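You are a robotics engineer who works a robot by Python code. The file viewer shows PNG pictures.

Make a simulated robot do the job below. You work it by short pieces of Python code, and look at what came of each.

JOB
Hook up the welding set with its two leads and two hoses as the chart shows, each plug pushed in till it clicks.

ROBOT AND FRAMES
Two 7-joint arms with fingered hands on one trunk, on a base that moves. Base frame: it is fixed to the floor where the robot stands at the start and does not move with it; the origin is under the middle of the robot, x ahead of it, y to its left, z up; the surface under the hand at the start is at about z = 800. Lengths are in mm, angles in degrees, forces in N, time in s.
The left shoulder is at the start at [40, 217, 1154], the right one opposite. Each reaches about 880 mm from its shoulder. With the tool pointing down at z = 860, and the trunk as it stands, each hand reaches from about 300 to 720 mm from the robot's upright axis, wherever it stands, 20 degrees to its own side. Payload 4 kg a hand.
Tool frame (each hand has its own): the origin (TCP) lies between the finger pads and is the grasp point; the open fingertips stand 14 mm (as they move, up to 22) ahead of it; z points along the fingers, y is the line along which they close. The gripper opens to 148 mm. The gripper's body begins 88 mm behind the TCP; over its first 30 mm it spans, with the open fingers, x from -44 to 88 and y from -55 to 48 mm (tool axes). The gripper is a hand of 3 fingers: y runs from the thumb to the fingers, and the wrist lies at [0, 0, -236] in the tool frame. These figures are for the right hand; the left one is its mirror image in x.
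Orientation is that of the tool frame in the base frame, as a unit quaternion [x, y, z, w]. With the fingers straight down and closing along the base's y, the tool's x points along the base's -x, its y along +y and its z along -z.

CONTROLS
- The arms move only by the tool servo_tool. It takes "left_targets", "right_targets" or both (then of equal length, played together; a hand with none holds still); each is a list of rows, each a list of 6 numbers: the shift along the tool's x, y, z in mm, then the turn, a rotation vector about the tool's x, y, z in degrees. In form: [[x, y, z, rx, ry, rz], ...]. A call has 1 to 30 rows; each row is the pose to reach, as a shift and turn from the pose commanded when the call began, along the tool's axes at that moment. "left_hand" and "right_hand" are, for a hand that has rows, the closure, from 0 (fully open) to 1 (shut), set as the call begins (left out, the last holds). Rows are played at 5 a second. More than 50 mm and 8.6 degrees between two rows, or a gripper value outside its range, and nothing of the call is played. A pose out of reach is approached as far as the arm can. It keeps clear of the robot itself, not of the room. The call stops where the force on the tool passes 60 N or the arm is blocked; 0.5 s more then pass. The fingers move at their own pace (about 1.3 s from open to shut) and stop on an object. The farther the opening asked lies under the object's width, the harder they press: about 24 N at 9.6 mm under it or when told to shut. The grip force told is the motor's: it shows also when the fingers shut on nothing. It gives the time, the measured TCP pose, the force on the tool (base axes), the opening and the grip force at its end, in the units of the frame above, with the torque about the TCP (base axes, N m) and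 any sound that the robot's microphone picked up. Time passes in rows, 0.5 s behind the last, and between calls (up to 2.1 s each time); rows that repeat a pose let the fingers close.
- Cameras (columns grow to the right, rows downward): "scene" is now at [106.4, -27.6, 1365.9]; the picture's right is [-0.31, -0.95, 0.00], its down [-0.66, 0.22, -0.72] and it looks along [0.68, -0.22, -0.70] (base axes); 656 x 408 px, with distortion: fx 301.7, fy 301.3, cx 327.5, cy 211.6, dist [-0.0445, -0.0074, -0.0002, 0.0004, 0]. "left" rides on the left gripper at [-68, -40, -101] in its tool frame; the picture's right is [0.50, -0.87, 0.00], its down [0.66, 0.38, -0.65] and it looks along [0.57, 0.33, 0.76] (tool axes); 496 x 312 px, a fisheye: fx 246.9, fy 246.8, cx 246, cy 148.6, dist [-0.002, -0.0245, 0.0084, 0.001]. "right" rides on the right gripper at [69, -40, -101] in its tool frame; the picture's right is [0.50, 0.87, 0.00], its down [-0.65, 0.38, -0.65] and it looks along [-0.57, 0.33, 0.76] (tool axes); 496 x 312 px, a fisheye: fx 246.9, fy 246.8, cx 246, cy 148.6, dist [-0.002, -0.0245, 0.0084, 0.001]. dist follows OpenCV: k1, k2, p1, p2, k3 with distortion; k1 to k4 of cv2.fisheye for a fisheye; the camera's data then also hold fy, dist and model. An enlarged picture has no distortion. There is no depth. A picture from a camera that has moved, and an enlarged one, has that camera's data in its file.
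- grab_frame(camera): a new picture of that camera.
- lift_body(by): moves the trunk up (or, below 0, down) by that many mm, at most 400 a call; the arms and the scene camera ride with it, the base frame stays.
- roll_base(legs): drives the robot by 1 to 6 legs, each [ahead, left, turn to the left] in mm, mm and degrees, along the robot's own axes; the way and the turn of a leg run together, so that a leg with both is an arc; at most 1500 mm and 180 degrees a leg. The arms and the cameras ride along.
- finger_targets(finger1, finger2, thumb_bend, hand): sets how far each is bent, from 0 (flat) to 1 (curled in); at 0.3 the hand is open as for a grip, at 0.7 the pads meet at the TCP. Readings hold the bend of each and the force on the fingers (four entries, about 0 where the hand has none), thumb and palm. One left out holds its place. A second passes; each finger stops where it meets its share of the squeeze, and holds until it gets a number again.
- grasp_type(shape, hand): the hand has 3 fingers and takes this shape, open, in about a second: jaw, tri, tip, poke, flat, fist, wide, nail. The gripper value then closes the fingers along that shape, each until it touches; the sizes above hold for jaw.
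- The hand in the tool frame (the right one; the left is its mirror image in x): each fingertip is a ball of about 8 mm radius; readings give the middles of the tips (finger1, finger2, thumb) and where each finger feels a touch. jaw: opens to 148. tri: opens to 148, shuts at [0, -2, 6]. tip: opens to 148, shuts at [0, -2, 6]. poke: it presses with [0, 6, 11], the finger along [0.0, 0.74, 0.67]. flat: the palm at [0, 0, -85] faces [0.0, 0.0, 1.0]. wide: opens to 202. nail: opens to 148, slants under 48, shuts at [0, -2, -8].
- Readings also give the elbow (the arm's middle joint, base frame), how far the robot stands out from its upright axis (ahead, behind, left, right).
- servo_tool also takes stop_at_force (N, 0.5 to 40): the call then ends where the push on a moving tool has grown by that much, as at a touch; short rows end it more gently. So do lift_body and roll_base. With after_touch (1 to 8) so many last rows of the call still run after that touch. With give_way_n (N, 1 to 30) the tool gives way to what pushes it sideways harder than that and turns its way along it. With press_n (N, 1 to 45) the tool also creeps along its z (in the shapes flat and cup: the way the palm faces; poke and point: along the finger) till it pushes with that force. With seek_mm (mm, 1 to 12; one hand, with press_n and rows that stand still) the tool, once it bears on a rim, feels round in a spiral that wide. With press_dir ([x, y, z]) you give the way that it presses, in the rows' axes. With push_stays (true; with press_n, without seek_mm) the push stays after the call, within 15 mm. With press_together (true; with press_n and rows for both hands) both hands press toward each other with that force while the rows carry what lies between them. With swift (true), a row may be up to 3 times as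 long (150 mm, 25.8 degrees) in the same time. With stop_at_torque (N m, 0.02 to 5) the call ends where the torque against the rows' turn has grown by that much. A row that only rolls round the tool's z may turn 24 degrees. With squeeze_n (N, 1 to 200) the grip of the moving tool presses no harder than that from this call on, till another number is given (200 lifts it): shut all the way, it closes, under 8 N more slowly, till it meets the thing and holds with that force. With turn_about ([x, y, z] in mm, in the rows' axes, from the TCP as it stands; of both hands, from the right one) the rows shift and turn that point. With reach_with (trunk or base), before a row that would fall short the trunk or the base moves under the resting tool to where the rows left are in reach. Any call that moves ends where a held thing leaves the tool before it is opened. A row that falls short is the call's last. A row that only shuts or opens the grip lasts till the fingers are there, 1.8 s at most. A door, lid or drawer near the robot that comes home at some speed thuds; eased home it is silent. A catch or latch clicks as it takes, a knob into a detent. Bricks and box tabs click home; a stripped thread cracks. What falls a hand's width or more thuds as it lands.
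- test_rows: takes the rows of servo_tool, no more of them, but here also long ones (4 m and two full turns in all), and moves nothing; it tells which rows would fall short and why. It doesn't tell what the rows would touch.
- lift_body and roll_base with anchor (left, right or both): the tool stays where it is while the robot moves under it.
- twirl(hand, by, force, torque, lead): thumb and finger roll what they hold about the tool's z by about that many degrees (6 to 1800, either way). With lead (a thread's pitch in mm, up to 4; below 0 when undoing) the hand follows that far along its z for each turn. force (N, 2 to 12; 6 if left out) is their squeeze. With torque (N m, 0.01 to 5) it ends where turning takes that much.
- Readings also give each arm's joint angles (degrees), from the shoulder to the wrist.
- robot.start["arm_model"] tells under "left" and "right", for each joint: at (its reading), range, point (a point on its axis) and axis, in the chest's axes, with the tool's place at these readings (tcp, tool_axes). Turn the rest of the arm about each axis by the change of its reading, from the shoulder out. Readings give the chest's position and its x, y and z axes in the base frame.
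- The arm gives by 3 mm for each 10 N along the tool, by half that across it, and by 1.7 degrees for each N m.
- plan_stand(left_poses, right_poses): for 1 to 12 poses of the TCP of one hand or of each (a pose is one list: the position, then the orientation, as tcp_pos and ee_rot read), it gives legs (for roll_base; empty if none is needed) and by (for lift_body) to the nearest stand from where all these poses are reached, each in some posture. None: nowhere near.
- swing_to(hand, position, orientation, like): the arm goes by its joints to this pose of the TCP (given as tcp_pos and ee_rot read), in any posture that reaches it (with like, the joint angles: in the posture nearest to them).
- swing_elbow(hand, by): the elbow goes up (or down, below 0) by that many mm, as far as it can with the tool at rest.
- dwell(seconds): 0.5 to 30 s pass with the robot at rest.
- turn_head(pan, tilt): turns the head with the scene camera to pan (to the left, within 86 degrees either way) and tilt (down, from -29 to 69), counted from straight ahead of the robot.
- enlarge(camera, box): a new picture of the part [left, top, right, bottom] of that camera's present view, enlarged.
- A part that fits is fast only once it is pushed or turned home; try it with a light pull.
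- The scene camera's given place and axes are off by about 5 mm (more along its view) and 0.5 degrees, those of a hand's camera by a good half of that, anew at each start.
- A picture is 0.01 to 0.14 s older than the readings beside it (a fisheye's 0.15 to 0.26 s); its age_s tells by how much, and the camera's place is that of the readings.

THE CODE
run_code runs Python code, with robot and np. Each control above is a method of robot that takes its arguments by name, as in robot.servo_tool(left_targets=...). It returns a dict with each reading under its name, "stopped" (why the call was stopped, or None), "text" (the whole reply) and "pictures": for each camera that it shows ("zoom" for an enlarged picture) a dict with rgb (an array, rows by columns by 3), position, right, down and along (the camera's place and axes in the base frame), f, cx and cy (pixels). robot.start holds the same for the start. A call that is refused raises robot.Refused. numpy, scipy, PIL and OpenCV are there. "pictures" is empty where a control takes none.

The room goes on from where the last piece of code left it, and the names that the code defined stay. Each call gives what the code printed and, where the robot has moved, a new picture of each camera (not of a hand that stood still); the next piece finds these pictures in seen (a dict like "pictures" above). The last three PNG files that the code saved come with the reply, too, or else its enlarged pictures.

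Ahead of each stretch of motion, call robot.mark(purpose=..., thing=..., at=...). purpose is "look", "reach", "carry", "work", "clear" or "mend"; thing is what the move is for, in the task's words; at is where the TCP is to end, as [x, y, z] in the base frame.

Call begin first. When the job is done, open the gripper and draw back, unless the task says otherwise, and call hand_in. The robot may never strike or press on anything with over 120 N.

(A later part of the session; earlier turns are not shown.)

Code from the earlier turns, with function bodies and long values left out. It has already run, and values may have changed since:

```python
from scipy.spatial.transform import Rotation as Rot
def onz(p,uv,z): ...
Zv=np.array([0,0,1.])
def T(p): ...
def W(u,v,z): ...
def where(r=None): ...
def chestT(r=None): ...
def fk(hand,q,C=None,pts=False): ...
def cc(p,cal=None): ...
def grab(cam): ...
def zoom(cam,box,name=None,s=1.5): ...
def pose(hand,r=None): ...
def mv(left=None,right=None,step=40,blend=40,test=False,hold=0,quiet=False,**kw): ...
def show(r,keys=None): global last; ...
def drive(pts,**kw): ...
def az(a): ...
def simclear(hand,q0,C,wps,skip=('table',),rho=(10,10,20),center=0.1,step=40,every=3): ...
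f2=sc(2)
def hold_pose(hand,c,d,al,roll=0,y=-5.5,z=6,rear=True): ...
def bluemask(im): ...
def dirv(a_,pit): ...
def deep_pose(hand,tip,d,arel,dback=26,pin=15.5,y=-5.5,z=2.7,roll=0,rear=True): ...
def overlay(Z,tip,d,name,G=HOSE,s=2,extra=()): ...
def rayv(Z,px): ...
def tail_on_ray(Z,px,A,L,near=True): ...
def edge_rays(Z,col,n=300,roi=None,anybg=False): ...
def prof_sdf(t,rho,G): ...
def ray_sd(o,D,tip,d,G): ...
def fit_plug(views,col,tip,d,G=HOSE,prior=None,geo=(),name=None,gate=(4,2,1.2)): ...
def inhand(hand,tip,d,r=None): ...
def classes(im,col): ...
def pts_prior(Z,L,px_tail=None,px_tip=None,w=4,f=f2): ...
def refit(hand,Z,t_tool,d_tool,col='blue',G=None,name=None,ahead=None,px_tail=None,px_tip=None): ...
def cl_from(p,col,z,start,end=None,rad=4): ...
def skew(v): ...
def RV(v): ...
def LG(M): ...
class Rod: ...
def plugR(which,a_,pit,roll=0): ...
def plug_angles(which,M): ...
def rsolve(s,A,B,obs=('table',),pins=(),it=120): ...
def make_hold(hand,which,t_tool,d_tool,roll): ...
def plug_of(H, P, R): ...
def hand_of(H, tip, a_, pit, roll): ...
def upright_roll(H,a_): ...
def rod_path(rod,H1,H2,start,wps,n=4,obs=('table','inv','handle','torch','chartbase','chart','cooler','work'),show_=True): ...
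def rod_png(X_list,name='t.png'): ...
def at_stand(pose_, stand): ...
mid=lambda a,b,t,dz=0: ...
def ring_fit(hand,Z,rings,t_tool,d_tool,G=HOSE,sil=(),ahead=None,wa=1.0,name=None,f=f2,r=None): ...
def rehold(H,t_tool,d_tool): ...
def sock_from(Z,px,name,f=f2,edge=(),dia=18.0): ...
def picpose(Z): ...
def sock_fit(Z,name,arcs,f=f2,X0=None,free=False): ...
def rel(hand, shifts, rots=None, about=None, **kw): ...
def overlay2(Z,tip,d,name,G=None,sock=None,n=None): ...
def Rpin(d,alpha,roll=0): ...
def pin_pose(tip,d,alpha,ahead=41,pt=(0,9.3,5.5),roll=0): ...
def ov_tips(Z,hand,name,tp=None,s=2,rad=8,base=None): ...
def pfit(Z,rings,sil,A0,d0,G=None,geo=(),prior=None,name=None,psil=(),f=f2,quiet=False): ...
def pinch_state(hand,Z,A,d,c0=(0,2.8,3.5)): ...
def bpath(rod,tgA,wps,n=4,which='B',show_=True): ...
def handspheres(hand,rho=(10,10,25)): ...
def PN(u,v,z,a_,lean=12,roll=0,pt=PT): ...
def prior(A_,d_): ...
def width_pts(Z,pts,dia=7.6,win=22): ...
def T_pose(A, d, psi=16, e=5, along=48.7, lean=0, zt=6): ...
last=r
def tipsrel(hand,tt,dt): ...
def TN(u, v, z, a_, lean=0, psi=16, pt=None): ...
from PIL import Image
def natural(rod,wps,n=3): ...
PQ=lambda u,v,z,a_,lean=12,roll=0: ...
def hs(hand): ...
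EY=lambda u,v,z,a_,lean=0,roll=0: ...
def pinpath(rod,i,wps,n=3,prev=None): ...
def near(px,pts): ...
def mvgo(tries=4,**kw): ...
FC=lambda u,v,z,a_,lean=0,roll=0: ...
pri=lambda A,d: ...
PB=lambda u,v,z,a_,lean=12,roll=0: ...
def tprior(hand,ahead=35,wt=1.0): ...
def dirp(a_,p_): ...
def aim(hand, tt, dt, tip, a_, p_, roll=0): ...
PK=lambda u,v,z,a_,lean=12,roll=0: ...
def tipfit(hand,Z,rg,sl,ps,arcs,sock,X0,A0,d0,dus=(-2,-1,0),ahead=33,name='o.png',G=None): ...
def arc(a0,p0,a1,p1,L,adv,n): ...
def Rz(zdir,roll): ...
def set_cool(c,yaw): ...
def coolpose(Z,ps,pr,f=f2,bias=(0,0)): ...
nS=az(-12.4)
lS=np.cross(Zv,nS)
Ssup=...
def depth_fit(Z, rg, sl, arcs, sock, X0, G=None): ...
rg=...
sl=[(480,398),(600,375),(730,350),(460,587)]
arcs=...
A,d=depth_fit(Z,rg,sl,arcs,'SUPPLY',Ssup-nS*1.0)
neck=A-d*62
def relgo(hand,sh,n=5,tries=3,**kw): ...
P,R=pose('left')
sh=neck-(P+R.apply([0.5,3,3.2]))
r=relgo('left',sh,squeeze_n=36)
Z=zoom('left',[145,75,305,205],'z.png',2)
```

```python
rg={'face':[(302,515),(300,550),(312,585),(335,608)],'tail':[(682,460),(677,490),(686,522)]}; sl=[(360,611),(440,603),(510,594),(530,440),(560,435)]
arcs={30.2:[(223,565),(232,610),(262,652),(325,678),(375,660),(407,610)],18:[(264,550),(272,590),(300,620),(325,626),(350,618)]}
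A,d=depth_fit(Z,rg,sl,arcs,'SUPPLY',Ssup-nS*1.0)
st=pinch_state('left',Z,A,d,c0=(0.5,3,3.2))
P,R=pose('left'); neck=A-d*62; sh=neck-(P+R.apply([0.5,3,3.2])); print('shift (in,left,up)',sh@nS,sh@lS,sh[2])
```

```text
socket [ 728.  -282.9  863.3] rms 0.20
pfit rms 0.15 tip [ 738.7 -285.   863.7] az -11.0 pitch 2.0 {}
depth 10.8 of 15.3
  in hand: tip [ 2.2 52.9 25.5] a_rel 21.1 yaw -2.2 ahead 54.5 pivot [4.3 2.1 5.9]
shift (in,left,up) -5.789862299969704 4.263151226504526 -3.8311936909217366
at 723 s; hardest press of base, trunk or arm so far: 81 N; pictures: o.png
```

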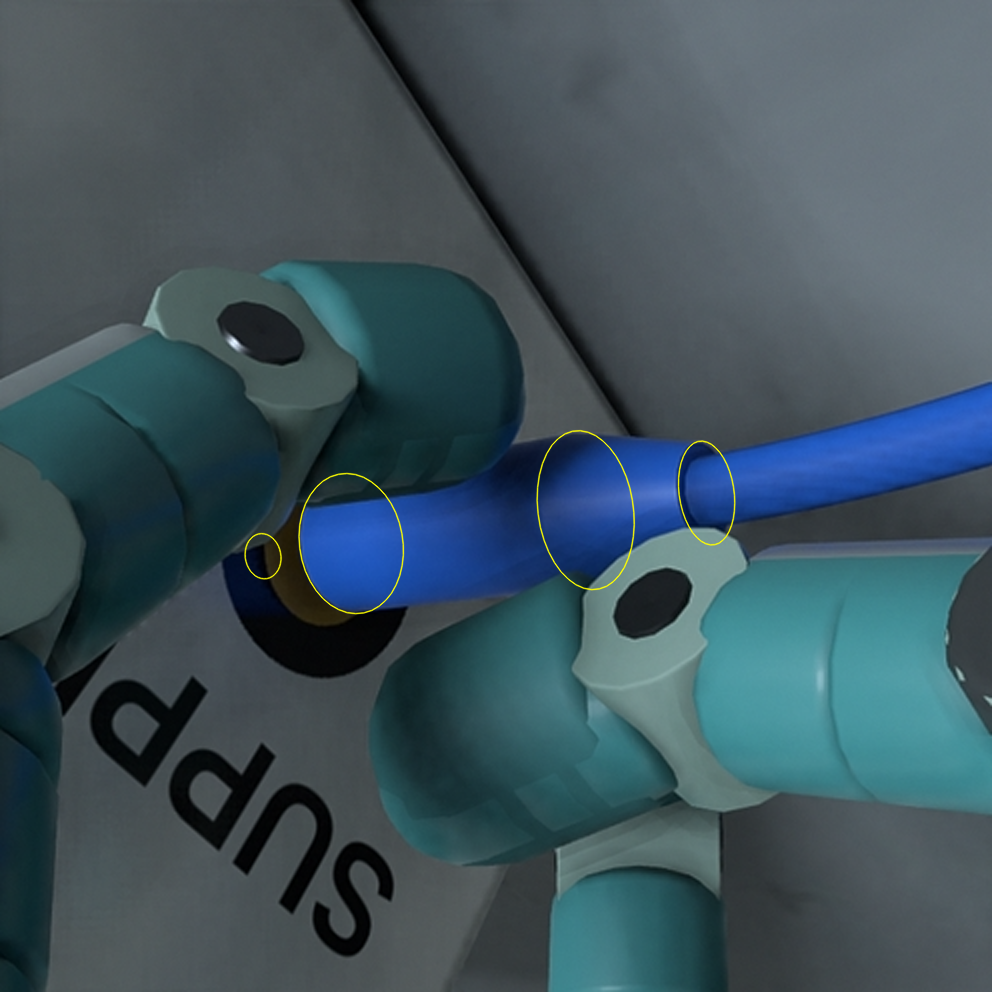

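```python
r=relgo('left',sh-nS*1.5,n=2)
r=robot.finger_targets(finger1=0.85,finger2=0.85,hand='left'); show(r); hs('left')
Z=zoom('left',[145,75,305,205],'z.png',2)
```

```text
moved [-8.5  5.8 -6. ] | None | heard None | F [ 0.1 -0.6  0. ]
   left bend [0.63, 0.63, 0.95] ff [0.0, 0.0, 0.0, 0.0, 0.0] tips [[-18.6, 10.1, 5.5], [19.0, 10.8, 5.5], [-0.5, 15.9, -22.9]] touch None force [ 0.1 -0.6  0. ] tq [ 3.5 22.1 50. ]
t 724.5 stopped: None | base [ -89. -430.] -21.4 | L [ 673.3 -274.   862. ] F [ 4.1  0.3 -0.6] | R [  443.5 -1029.3  1007.5] F [-0.9 -0.5 -0.5]
   left bend [0.7, 0.7, 0.84] ff [6.9, 7.4, 0.1, 0.0, 0.0] tips [[-10.0, 3.4, 2.5], [11.1, 4.2, 2.7], [-0.5, 15.9, -22.9]] touch [[-5.4, 3.8, 4.1], [6.5, 4.1, 4.3], None] force [ 4.1  0.3 -0.6] tq [25.6 18.6  0. ]
at 725 s; hardest press of base, trunk or arm so far: 81 N; pictures: scene, left, z.png
```

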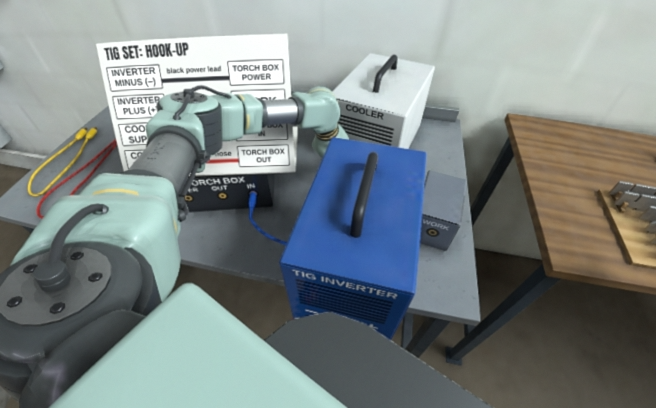

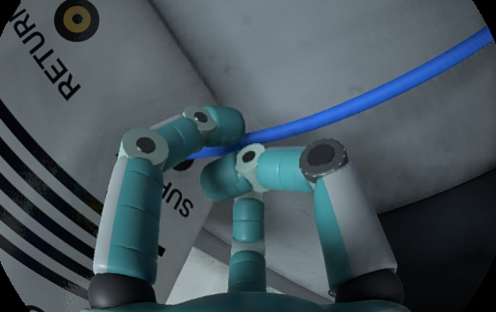

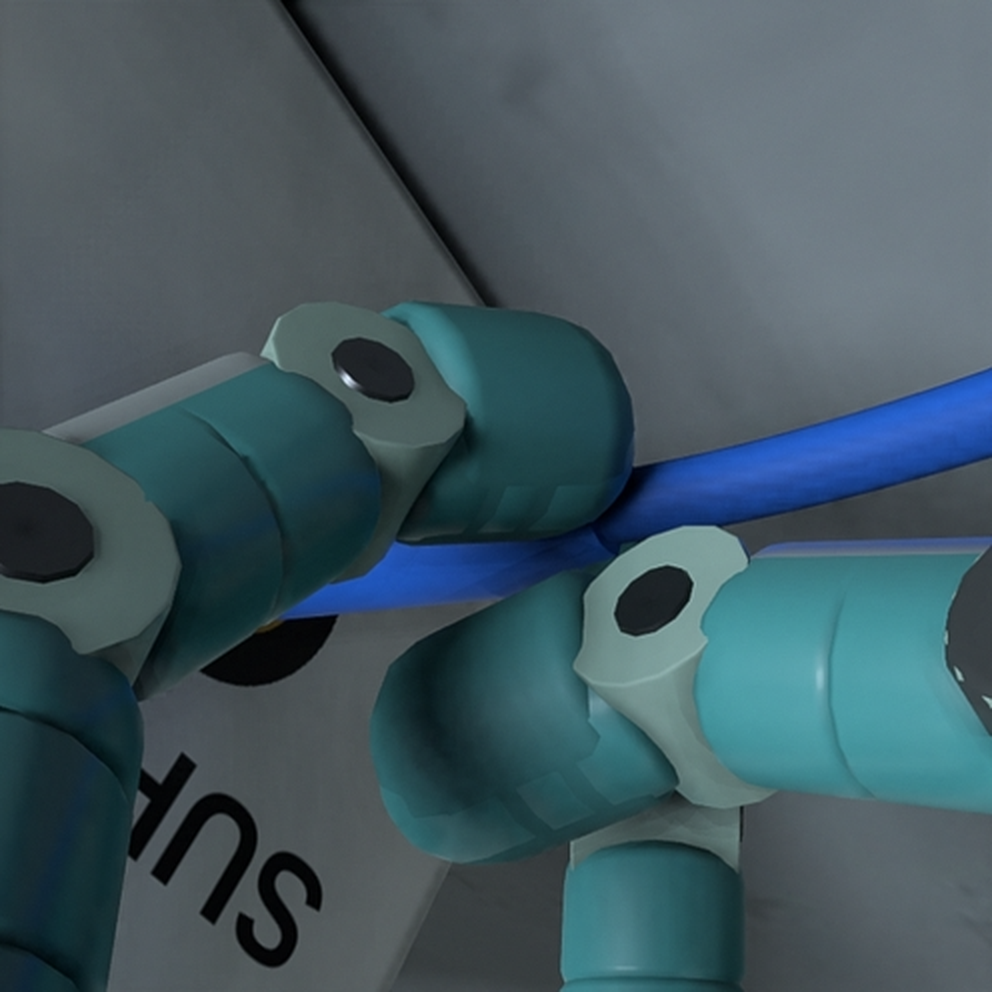

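```python
def heard(r): return [l for l in r['text'].split('\n') if any(k in l.lower() for k in ('hear','sound','click','snap','thud'))]
rows=[nS*s+Zv*0.04*s for s in np.arange(3,33.1,3)]
r=rel('left',rows,stop_at_force=34); print(heard(r))
Z=zoom('left',[155,85,305,195],'z.png',2)
```

```text
moved [21.7 -2.8 -0.6] | None | heard snap | F [-20.8   4.2   0.6]
   left bend [0.74, 0.73, 0.9] ff [12.6, 13.3, 0.0, 0.0, 0.0] tips [[-9.6, -10.6, -3.0], [10.8, -9.8, -1.0], [-0.5, 15.9, -22.9]] touch [[-5.0, -8.2, -2.0], [5.9, -9.0, -0.9], None] force [-20.8   4.2   0.6] tq [22.6 28.1 10. ]
    ['heard: snap']
['heard: snap']
at 727 s; hardest press of base, trunk or arm so far: 81 N; pictures: scene, left, z.png
```

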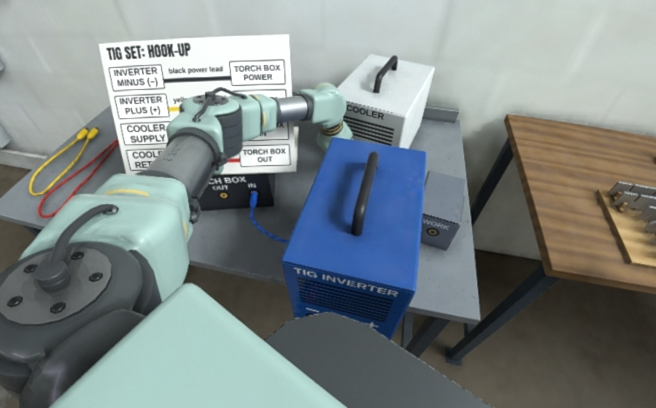

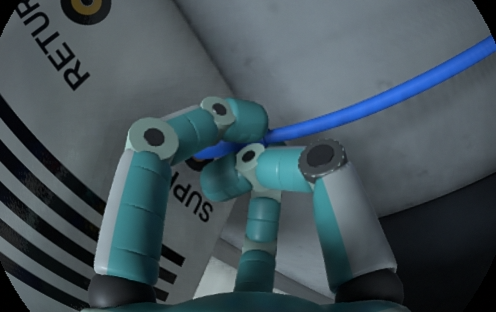

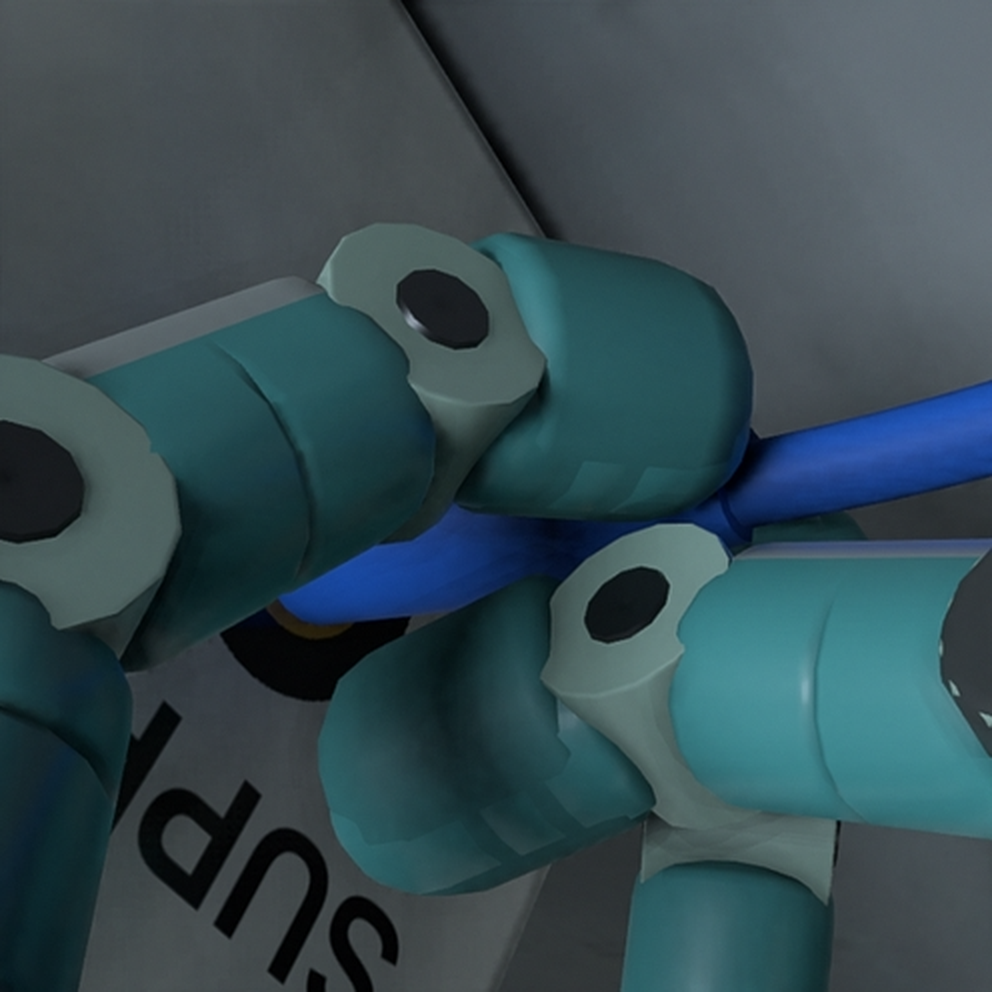

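```python
r=rel('left',[-nS*s for s in (5,11,17,22,26,28,28)],stop_at_force=None) if False else rel('left',[-nS*s for s in (5,11,17,22,26,28,28,28)])
robot.mark(purpose='clear',thing='blue hose plug',at=[float(x) for x in W(650,-275,950)])
r=robot.finger_targets(finger1=0.62,finger2=0.62,hand='left'); show(r); hs('left')
Z=zoom('left',[155,85,305,195],'z.png',2)
```

```text
moved [-17.4   4.   -0.3] | None | heard None | F [ 4.9 -0.6 -0.2]
   left bend [0.71, 0.7, 0.85] ff [7.5, 7.9, 0.0, 0.0, 0.1] tips [[-10.4, 3.3, 2.0], [11.6, 2.7, 2.7], [-0.5, 15.9, -22.9]] touch [[-4.9, 3.9, 3.4], [6.2, 4.1, 3.8], None] force [ 5.7 -1.2 -0.6] tq [-3.   9.5 10. ]
t 729.9 stopped: None | base [ -89. -430.] -21.4 | L [ 675.9 -274.2  862.2] F [0.5 0.1 0.4] | R [  443.7 -1028.4  1008.5] F [-0.3 -0.1 -0.8]
   left bend [0.62, 0.62, 0.95] ff [0.0, 0.0, 0.0, 0.0, 0.0] tips [[-20.1, 11.4, 6.0], [19.6, 10.7, 6.5], [-0.5, 15.9, -22.9]] touch None force [0.5 0.1 0.4] tq [ 0.  0. 10.]
at 730 s; hardest press of base, trunk or arm so far: 81 N; pictures: scene, left, z.png
```

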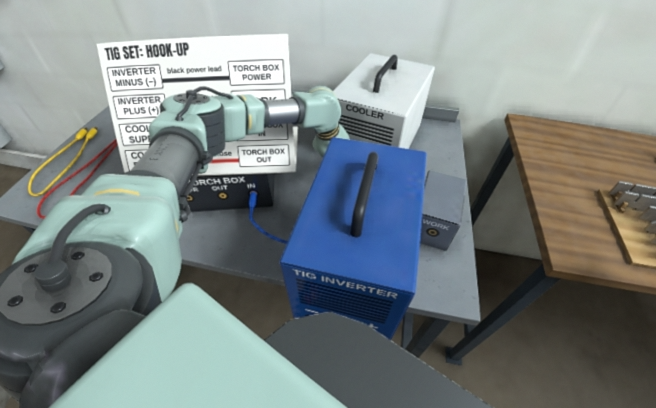

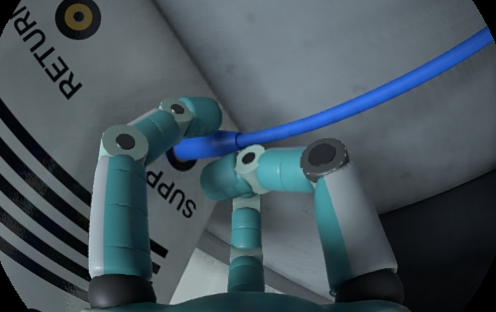

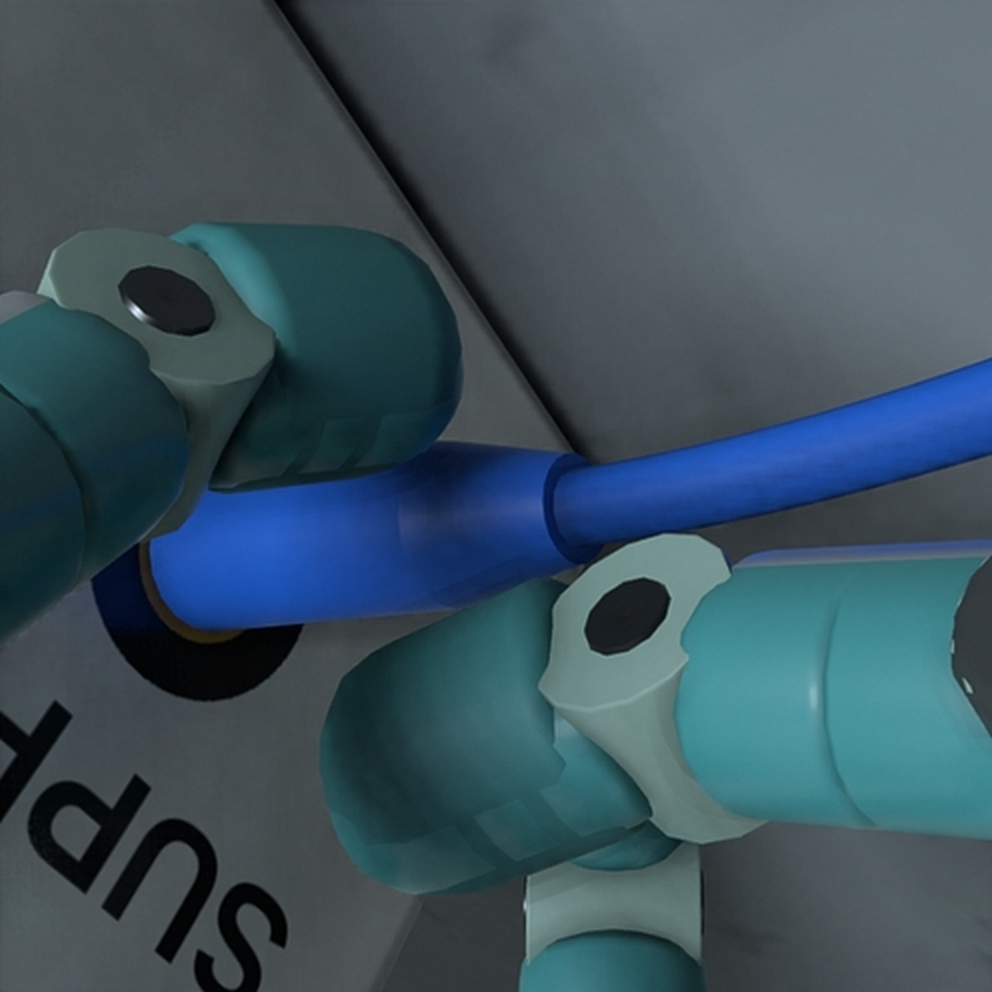

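```python
C=chestT(last); qL=np.array(last['left_joint angles'],float); qR=np.array(last['right_joint angles'],float)
Lout=[PN(668,-274,905,-10,20),PN(645,-274,990,-13,17),PN(596,-270,1042,-16,16),PN(530,-240,1046,-16,14),PN(440,-205,1030,-14,8),PN(320,-190,990,-11,0)]
q_=simclear('left',qL,C,Lout,rho=(23,23,-1),every=3)
Rpark=(W(250,-760,1130),Rz(dirp(0,-50),0))
for roll in (-60,-30,0,30):
    Rpark=(W(230,-740,1130),Rz(dirp(-10,-45),roll)); print(roll); simclear('right',qR,C,[Rpark],rho=(8,8,8),every=100)
```

```text
0 tcp [ 669. -272.  883.] err 0 q [ 76.  48. -89.  67.  91. -69.  56.] mg 58 elb [ 359. -101. 1166.] [(34, 'chart', 'wrist'), (34, 'inv', 'cam')]
3 tcp [ 634. -272.  994.] err 0 q [ 88.  53. -89.  78. 106. -89.  61.] mg 58 elb [ 354.  -76. 1225.] [(23, 'inv', 'cam'), (42, 'chart', 'body')]
6 tcp [ 542. -246. 1047.] err 0 q [  97.   64.  -91.  101.  115. -100.   73.] mg 43 elb [ 312.  -12. 1253.] [(16, 'inv', 'finger'), (31, 'chart', 'finger')]
9 tcp [ 434. -206. 1031.] err 0 q [  99.   76.  -95.  120.  122. -106.   85.] mg 24 elb [ 260.   41. 1249.] [(36, 'inv', 'finger'), (94, 'chart', 'finger')]
12 tcp [ 332. -191.  998.] err 0 q [  98.   84.  -98.  136.  124. -108.   97.] mg 8 elb [ 223.   68. 1238.] [(44, 'inv', 'finger'), (113, 'handle', 'cam')]
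13 tcp [ 317. -189.  994.] err 0 q [  98.   84.  -99.  139.  124. -107.   99.] mg 5 elb [ 218.   71. 1237.] [(46, 'inv', 'finger'), (115, 'handle', 'cam')]
worst (16, 'inv', 'finger', 6)
-60
0 tcp [  429. -1012.  1018.] err 0 q [ 51.  56. -50.  77. -80.  30.  99.] mg 67 elb [ -62. -982. 1106.] [(371, 'inv', 'upper'), (387, 'work', 'finger')]
10 tcp [ 230. -740. 1130.] err 88 q [  87.   51.  -66.  143. -161.  126.  162.] mg 1 elb [  11. -984. 1234.] [(252, 'inv', 'finger'), (324, 'handle', 'finger')]
worst (252, 'inv', 'finger', 10)
-30
0 tcp [  429. -1012.  1018.] err 0 q [ 51.  56. -51.  77. -80.  29. 101.] mg 67 elb [ -63. -983. 1107.] [(372, 'inv', 'upper'), (387, 'work', 'finger')]
10 tcp [ 230. -740. 1130.] err 65 q [  77.   46.  -51.  143. -163.  141.  171.] mg 1 elb [  32. -972. 1189.] [(231, 'inv', 'cam'), (307, 'handle', 'finger')]
worst (231, 'inv', 'cam', 10)
0
0 tcp [  429. -1012.  1018.] err 0 q [ 50.  56. -51.  78. -80.  28. 103.] mg 66 elb [ -64. -983. 1107.] [(372, 'inv', 'upper'), (387, 'work', 'finger')]
10 tcp [ 230. -740. 1130.] err 128 q [  67.   41.  -34.  143. -163.  156.  171.] mg 1 elb [  42. -957. 1145.] [(223, 'inv', 'finger'), (297, 'handle', 'finger')]
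worst (223, 'inv', 'finger', 10)
30
0 tcp [  429. -1012.  1018.] err 0 q [ 50.  56. -51.  78. -80.  27. 105.] mg 66 elb [ -64. -983. 1106.] [(372, 'inv', 'upper'), (387, 'work', 'finger')]
10 tcp [ 230. -740. 1130.] err 218 q [  58.   38.  -19.  143. -163.  163.  171.] mg 1 elb [  40. -941. 1100.] [(223, 'inv', 'finger'), (299, 'handle', 'finger')]
worst (223, 'inv', 'finger', 10)
at 730 s; hardest press of base, trunk or arm so far: 81 N; pictures: none, as the robot has not moved
```

```python
def relpose(ah,le,z):
    (u,v),h=where(); return W(u,v,z)+az(h)*ah+az(h+90)*le
hh=where()[1]
for roll in (-60,-30,0,30,60):
    Rpark=(relpose(300,-440,930),Rz(dirp(hh,-55),roll)); print(roll,T(Rpark[0])); simclear('right',qR,C,[Rpark],rho=(8,8,8),every=100)
```

```text
-60 [  29.9 -948.9  930. ]
0 tcp [  421. -1024.  1008.] err 0 q [ 49.  56. -48.  75. -77.  31.  95.] mg 69 elb [ -67. -982. 1102.] [(372, 'inv', 'upper'), (396, 'work', 'finger')]
11 tcp [  30. -949.  930.] err 0 q [  73.  109. -108.  142. -160.   48.  166.] mg 2 elb [-341. -944. 1251.] [(434, 'inv', 'upper'), (515, 'handle', 'upper')]
worst (372, 'inv', 'upper', 0)
-30 [  29.9 -948.9  930. ]
0 tcp [  421. -1024.  1008.] err 0 q [ 48.  56. -49.  76. -78.  30.  97.] mg 68 elb [ -68. -982. 1102.] [(372, 'inv', 'upper'), (396, 'work', 'finger')]
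11 tcp [  30. -949.  930.] err 0 q [ -49.   52.   43.  142. -151.   82.  149.] mg 2 elb [-371. -874. 1079.] [(418, 'inv', 'upper'), (503, 'handle', 'upper')]
worst (372, 'inv', 'upper', 0)
0 [  29.9 -948.9  930. ]
0 tcp [  421. -1024.  1008.] err 0 q [ 48.  56. -49.  76. -78.  29.  99.] mg 68 elb [ -69. -982. 1102.] [(372, 'inv', 'upper'), (396, 'work', 'finger')]
11 tcp [  30. -949.  930.] err 0 q [ -37.   43.   43.  142. -155.   97.  164.] mg 2 elb [-349. -844. 1018.] [(405, 'inv', 'upper'), (493, 'handle', 'upper')]
worst (372, 'inv', 'upper', 0)
30 [  29.9 -948.9  930. ]
0 tcp [  422. -1024.  1008.] err 0 q [ 48.  56. -49.  76. -77.  28. 100.] mg 68 elb [ -68. -981. 1100.] [(372, 'inv', 'upper'), (396, 'work', 'finger')]
12 tcp [  30. -949.  930.] err 23 q [ -23.   32.   46.  142. -163.  119.  171.] mg 1 elb [-297. -808.  951.] [(386, 'inv', 'upper'), (475, 'handle', 'upper')]
worst (372, 'inv', 'upper', 0)
60 [  29.9 -948.9  930. ]
0 tcp [  426. -1024.  1009.] err 0 q [ 48.  55. -48.  75. -76.  29.  98.] mg 69 elb [ -65. -979. 1097.] [(371, 'inv', 'upper'), (396, 'work', 'finger')]
15 tcp [  30. -949.  930.] err 124 q [ -15.   24.   52.  143. -163.  135.  171.] mg 1 elb [-252. -780.  915.] [(371, 'inv', 'upper'), (461, 'handle', 'upper')]
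worst (355, 'inv', 'cam', 11)
at 730 s; hardest press of base, trunk or arm so far: 81 N; pictures: none, as the robot has not moved
```

```python
M=fk('right',np.array([105.,40,-78,118,-138,125,150]),C); Rpark=(M[:3,3],Rot.from_matrix(M[:3,:3])); print(T(Rpark[0]),T(M[:3,2]))
Rpark=(Rpark[0]+Zv*max(0,1190-Rpark[0][2]),Rpark[1])
simclear('right',qR,C,[Rpark],rho=(8,8,8),every=100)
Lout=Lout[:-1]+[PN(350,-170,1010,-11,0)]
robot.mark(purpose='clear',thing='blue hose plug',at=[float(x) for x in Lout[-1][0]])
r=mvgo(left=Lout,right=[Rpark],step=42,blend=25)
```

```text
[ 306.3 -769.7 1175.9] [ 0.4 -0.2 -0.9]
0 tcp [  432. -1012.  1022.] err 0 q [ 53.  56. -53.  77. -83.  31. 103.] mg 67 elb [ -58. -984. 1114.] [(372, 'inv', 'upper'), (388, 'work', 'finger')]
9 tcp [ 306. -770. 1190.] err 0 q [ 109.   40.  -80.  117. -135.  123.  150.] mg 22 elb [  57. -944. 1334.] [(270, 'inv', 'finger'), (324, 'handle', 'finger')]
worst (270, 'inv', 'finger', 9)
left at [ 345.1 -169.5 1013.5] err [-1.9 -0.   0. ] deg 0.2 elbow [ 205.7   76.2 1238.8] q [97.3, 86.3, -93.6, 132.7, 129.3, -112.6, 93.4]
right at [ 306.  -770.7 1188.6] err [-0.3 -0.9 -1.4] deg 0.1 elbow [  55.6 -946.  1339.9] q [110.0, 40.5, -81.8, 117.8, -132.9, 121.3, 152.2]
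t 733.8 stopped: None | base [ -89. -430.] -21.4 | L [ 345.1 -169.5 1013.5] F [-0.8 -0.2  0.7] | R [ 306.  -770.7 1188.6] F [-0.2  0.2  0.1]
at 734 s; hardest press of base, trunk or arm so far: 81 N; pictures: scene, right, left
```

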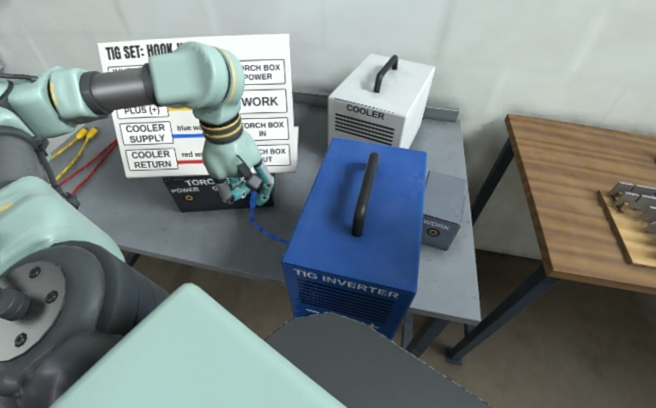

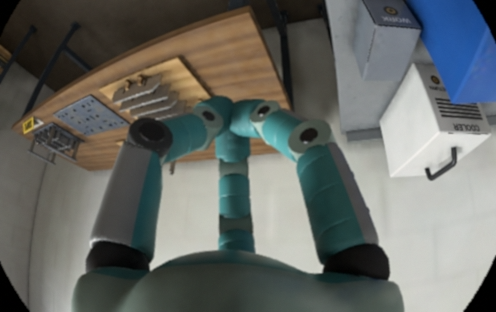

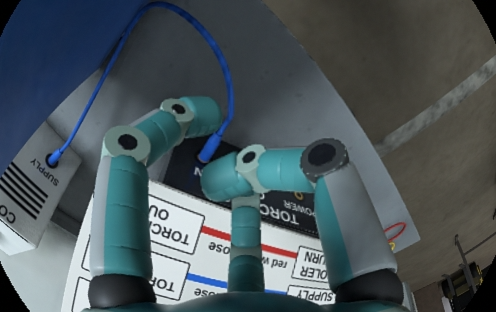

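```python
robot.mark(purpose='reach',thing='red hose',at=[float(x) for x in W(340,495,830)])
drive([(-95,-80,-21.4),(-70,470,-10)])
r=robot.turn_head(pan=8,tilt=48); show(r)
S=grab('scene'); Image.fromarray(S['rgb']).resize((1312,816),Image.LANCZOS).save('s.png')
```

```text
t 738.9 stopped: None | base [-73. 464.] -10.2 | L [ 303.6  806.3 1012.9] F [ 0.6  0.1 -0.4] | R [ 379.7  207.6 1188.7] F [-0.7  0.5  1.5]
t 740.2 stopped: None | base [-72. 467.] -10.5 | L [ 305.3  804.3 1014.2] F [-0.2 -0.2 -0.7] | R [ 378.2  205.8 1187.2] F [-0.4  0.7  0.5]
at 740 s; hardest press of base, trunk or arm so far: 81 N; pictures: scene, right, left, s.png
```

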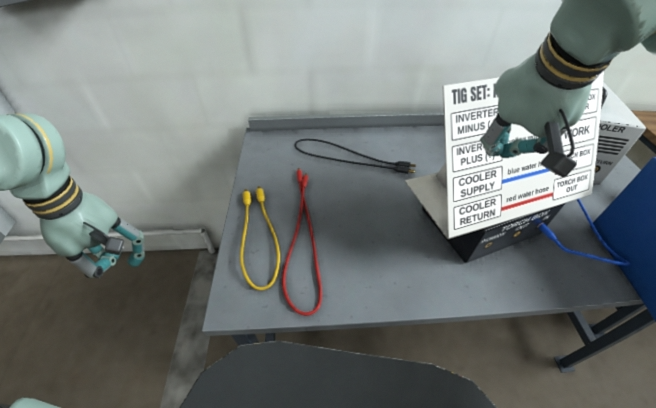

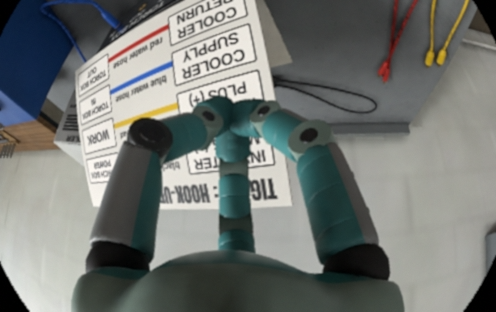

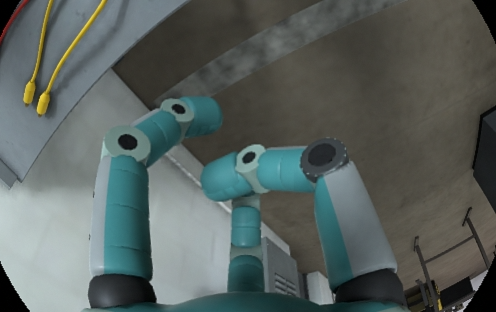

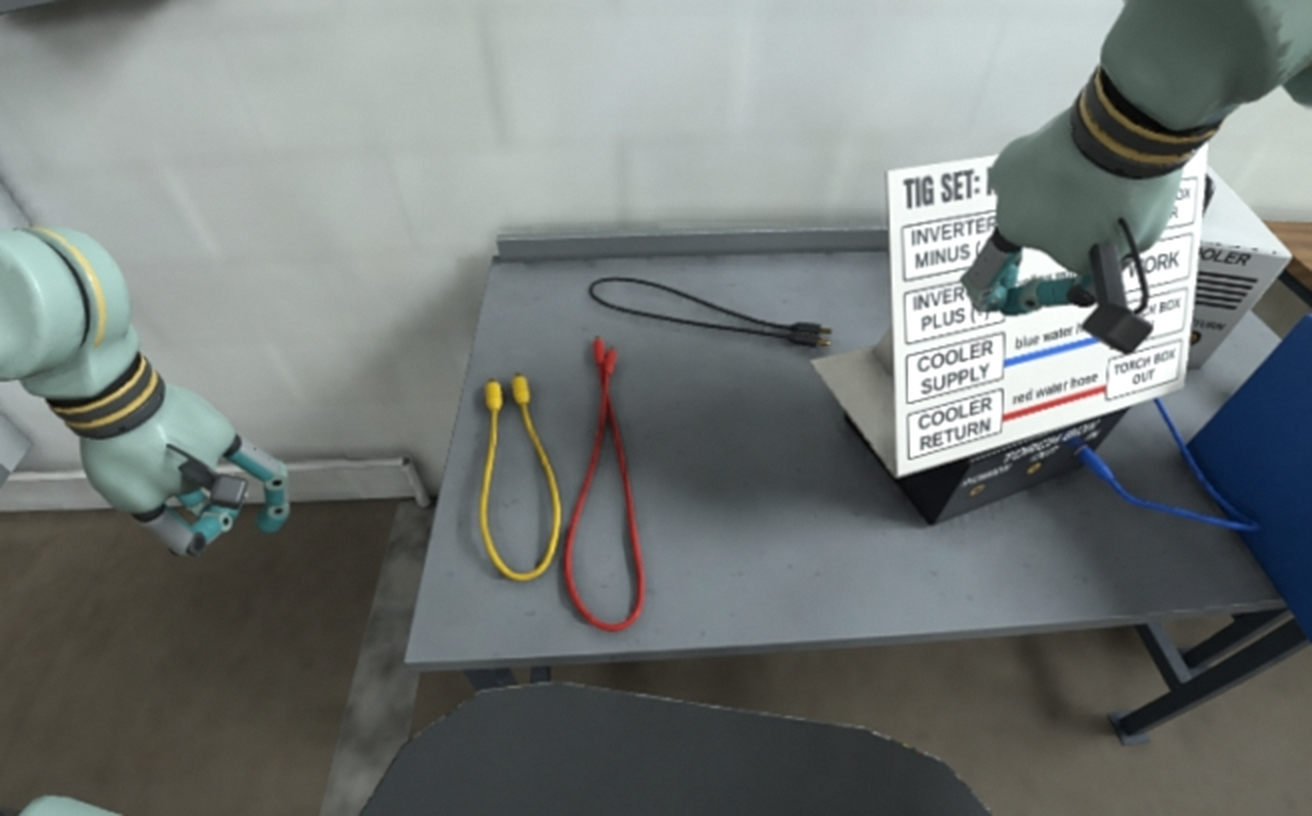

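```python
Za=zoom('scene',[270,160,340,230],'a.png',2)
Zb=zoom('scene',[235,160,395,335],'b.png',2)
```

```text
at 740 s; hardest press of base, trunk or arm so far: 81 N; pictures: a.png, b.png
```

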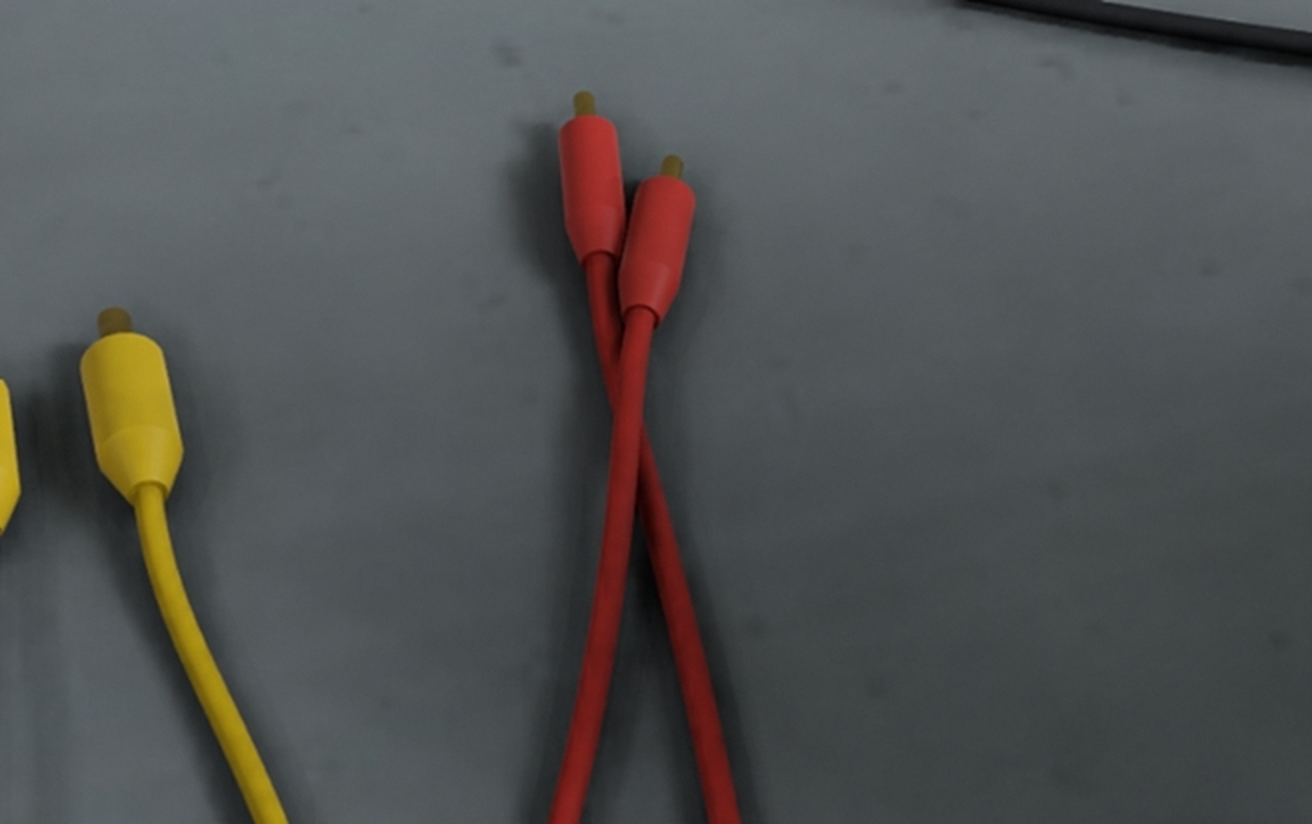

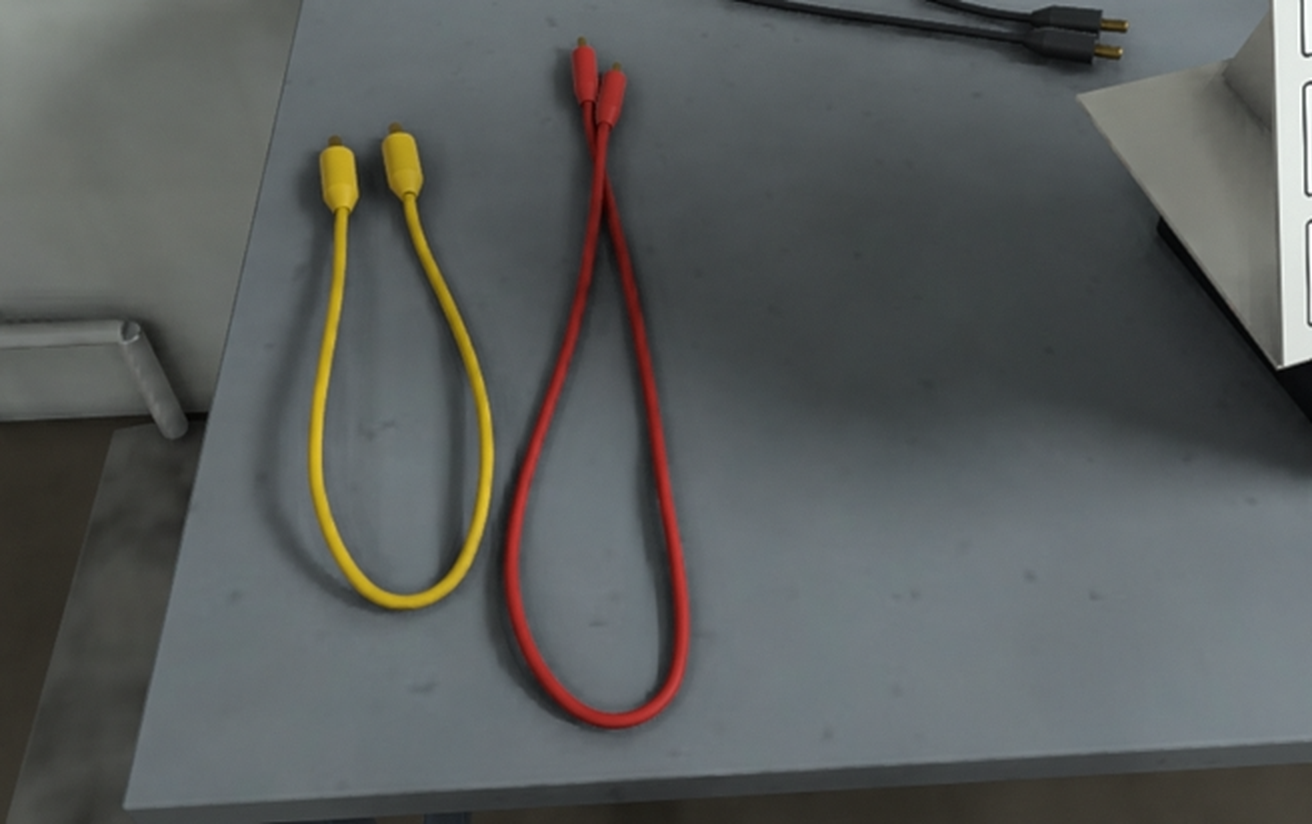

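```python
qb=cc(Zb)
LL=[(618,66),(606,126),(597,200),(578,310),(545,420),(520,495),(512,570),(522,640),(560,697),(612,720)]; RL=[(660,705),(682,660),(678,580),(660,450),(635,310),(612,210),(588,103),(582,40)]
print('left leg',[T(onz(qb,f2(*p),807)).round()[:2].tolist() for p in LL]); print('right leg',[T(onz(qb,f2(*p),806)).round()[:2].tolist() for p in RL])
print('edge',[T(onz(qb,f2(*p),801.5)).round()[:2].tolist() for p in [(125,807),(620,776),(1300,742)]])
print('yellow',[T(onz(qb,f2(*p),812)).round()[:2].tolist() for p in [(395,126),(410,197),(455,320),(487,440),(470,550),(405,602),(340,555),(316,460),(342,210),(335,138)]])
```

```text
left leg [[767.0, 505.0], [708.0, 512.0], [641.0, 516.0], [552.0, 525.0], [475.0, 540.0], [428.0, 550.0], [385.0, 552.0], [347.0, 544.0], [317.0, 524.0], [306.0, 500.0]]
right leg [[313.0, 478.0], [335.0, 467.0], [377.0, 468.0], [455.0, 477.0], [552.0, 492.0], [633.0, 507.0], [732.0, 525.0], [797.0, 531.0]]
edge [[274.0, 718.0], [282.0, 496.0], [288.0, 182.0]]
yellow [[706.0, 649.0], [642.0, 632.0], [543.0, 594.0], [460.0, 569.0], [394.0, 573.0], [366.0, 602.0], [393.0, 638.0], [450.0, 659.0], [632.0, 672.0], [696.0, 686.0]]
at 740 s; hardest press of base, trunk or arm so far: 81 N; pictures: none, as the robot has not moved
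```

```python
FT=lambda u,v,z,a_=0,lean=0,roll=0:PN(u,v,z,a_,lean,roll,pt=(0,11,6))   # middle between the open tips
C=chestT(last); qL=np.array(last['left_joint angles'],float)
w1=[FT(332,560,880,5),FT(334,538,845,8)]
w2=[FT(335,538,812.5,8),FT(268,520,812.5,5),FT(250,515,806,4),FT(205,507,803,0)]
q_=simclear('left',qL,C,w1+w2,rho=(23,23,-1),every=3)
robot.mark(purpose='reach',thing='red hose',at=[float(x) for x in w2[0][0]])
r=mv(left=w1,step=45,blend=25)
Lp=grab('left'); Image.fromarray(Lp['rgb']).resize((1240,780),Image.LANCZOS).save('l.png')
```

```text
0 tcp [ 302.  789. 1008.] err 0 q [  96.   84.  -94.  134.  127. -111.   96.] mg 10 elb [ 137. 1016. 1238.] [(531, 'chart', 'cam'), (549, 'chartbase', 'finger')]
3 tcp [310. 692. 956.] err 0 q [  89.   66.  -99.  136.  114. -101.  114.] mg 8 elb [ 235.  959. 1226.] [(433, 'chart', 'cam'), (447, 'chartbase', 'finger')]
6 tcp [318. 594. 905.] err 0 q [  82.   47. -101.  130.  105.  -97.  129.] mg 14 elb [ 312.  869. 1192.] [(336, 'chart', 'cam'), (340, 'chartbase', 'cam')]
9 tcp [308. 532. 824.] err 0 q [  72.   35. -103.  121.   93.  -94.  136.] mg 23 elb [ 331.  802. 1128.] [(275, 'chartbase', 'cam'), (276, 'chart', 'cam')]
12 tcp [209. 509. 810.] err 0 q [  67.   27. -110.  133.   86. -101.  155.] mg 11 elb [ 334.  754. 1094.] [(318, 'chartbase', 'finger'), (320, 'chart', 'finger')]
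13 tcp [194. 507. 809.] err 0 q [  67.   25. -111.  134.   85. -102.  157.] mg 10 elb [ 333.  745. 1088.] [(324, 'chartbase', 'finger'), (326, 'chart', 'finger')]
worst (275, 'chartbase', 'cam', 9)
t 743.1 stopped: None | base [-72. 467.] -10.5 | L [324.5 535.7 851.7] F [-0.5  1.  -0.2] | R [ 379.4  204.  1188. ] F [-0.3  0.1 -0.7]
left at [324.5 535.7 851.7] err [ 1.4 -0.8  0.7] deg 0.4 elbow [ 331.3  810.8 1151.7] q [75.9, 36.7, -101.8, 122.2, 97.9, -94.9, 135.2]
at 743 s; hardest press of base, trunk or arm so far: 81 N; pictures: scene, left, l.png
```

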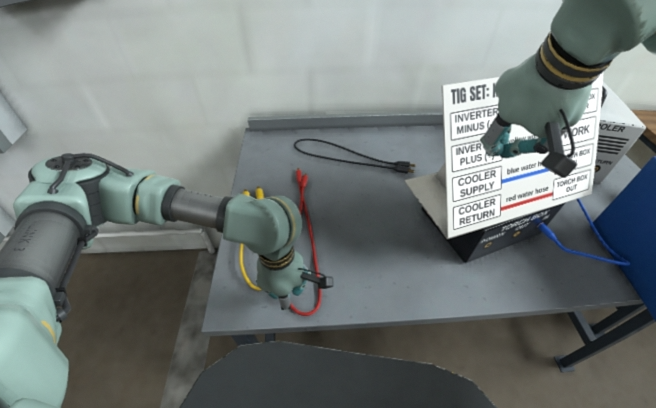

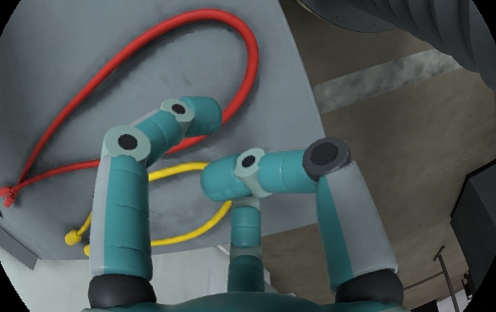

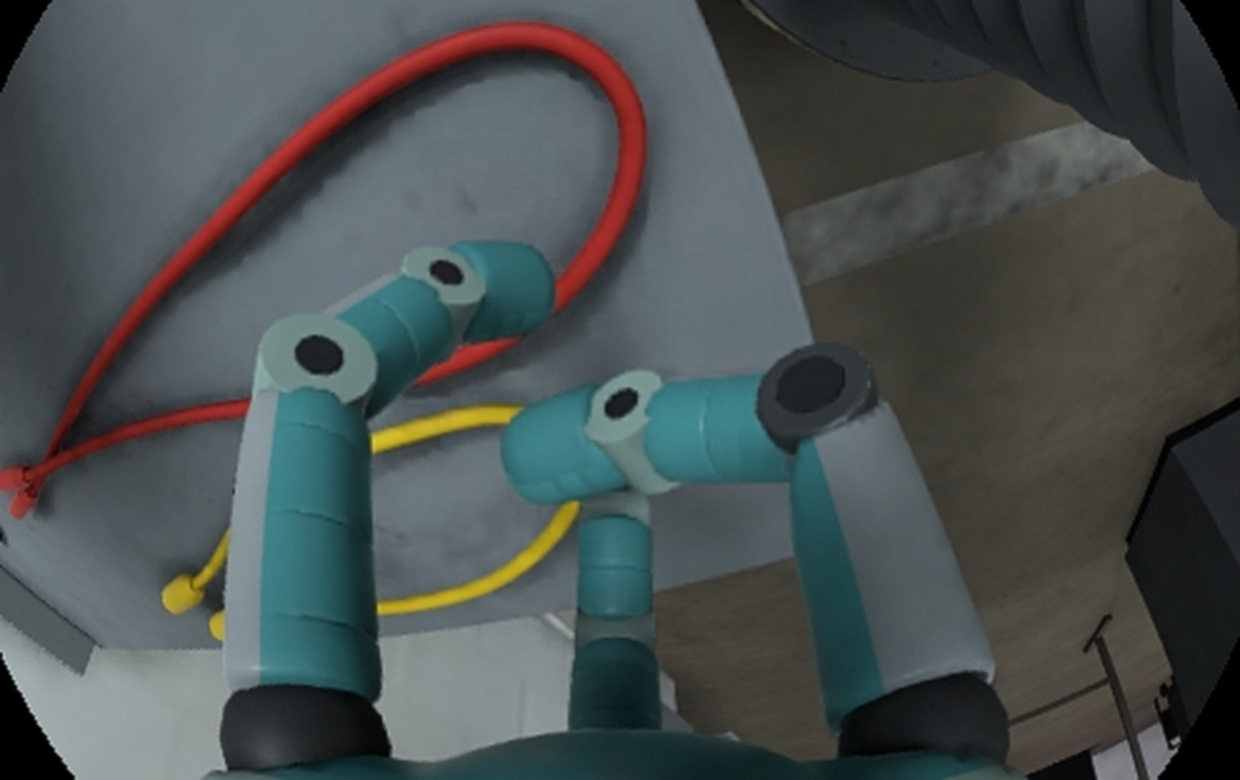

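```python
ql=cc(Lp)
print([T(onz(ql,np.array(p)/2.5,806)).round()[:2].tolist() for p in [(200,410),(430,372),(500,342),(575,280),(622,200),(632,120),(595,60),(530,36),(400,70)]])
print('edge',[T(onz(ql,np.array(p)/2.5,801.5)).round()[:2].tolist() for p in [(697,5),(760,170),(810,330)]])
print('yel',[T(onz(ql,np.array(p)/2.5,810)).round()[:2].tolist() for p in [(380,440),(450,418),(510,416),(570,510)]])
```

```text
[[505.0, 533.0], [398.0, 556.0], [370.0, 554.0], [339.0, 543.0], [318.0, 525.0], [307.0, 506.0], [309.0, 489.0], [320.0, 477.0], [353.0, 469.0]]
edge [[282.0, 485.0], [281.0, 532.0], [280.0, 589.0]]
yel [[431.0, 573.0], [400.0, 573.0], [380.0, 580.0], [384.0, 633.0]]
at 743 s; hardest press of base, trunk or arm so far: 81 N; pictures: none, as the robot has not moved
```

```python
w2=[FT(335,541,825,8),FT(335,541,812.5,8),FT(266,522,812.5,5),FT(250,517,805,4),FT(205,508,802,0)]
robot.mark(purpose='work',thing='red hose',at=[float(x) for x in w2[-1][0]])
r=mvgo(left=w2,step=20,blend=5); hs('left')
Lp=grab('left'); Image.fromarray(Lp['rgb']).resize((1240,780),Image.LANCZOS).save('l.png')
Zb=zoom('scene',[235,190,395,385],'b.png',1.5)
```

```text
left at [193.9 508.8 808. ] err [-0.1  0.8  0. ] deg 0.8 elbow [ 334.7  741.3 1086.2] q [66.3, 25.0, -111.3, 135.5, 84.3, -103.2, 159.5]
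t 745.7 stopped: None | base [-72. 467.] -10.5 | L [193.9 508.8 808. ] F [1.1 0.2 0.7] | R [ 379.4  203.7 1188.2] F [ 0.3 -0.1  0.5]
   left bend [0.62, 0.62, 0.92] ff [0.1, 0.0, 0.0, 0.0, 0.0] tips [[-20.0, 12.0, 5.7], [19.6, 10.7, 6.5], [-0.5, 15.9, -22.9]] touch None force [1.1 0.2 0.7] tq [-16.1 -15.6  10. ]
at 746 s; hardest press of base, trunk or arm so far: 81 N; pictures: scene, left, l.png, b.png
```

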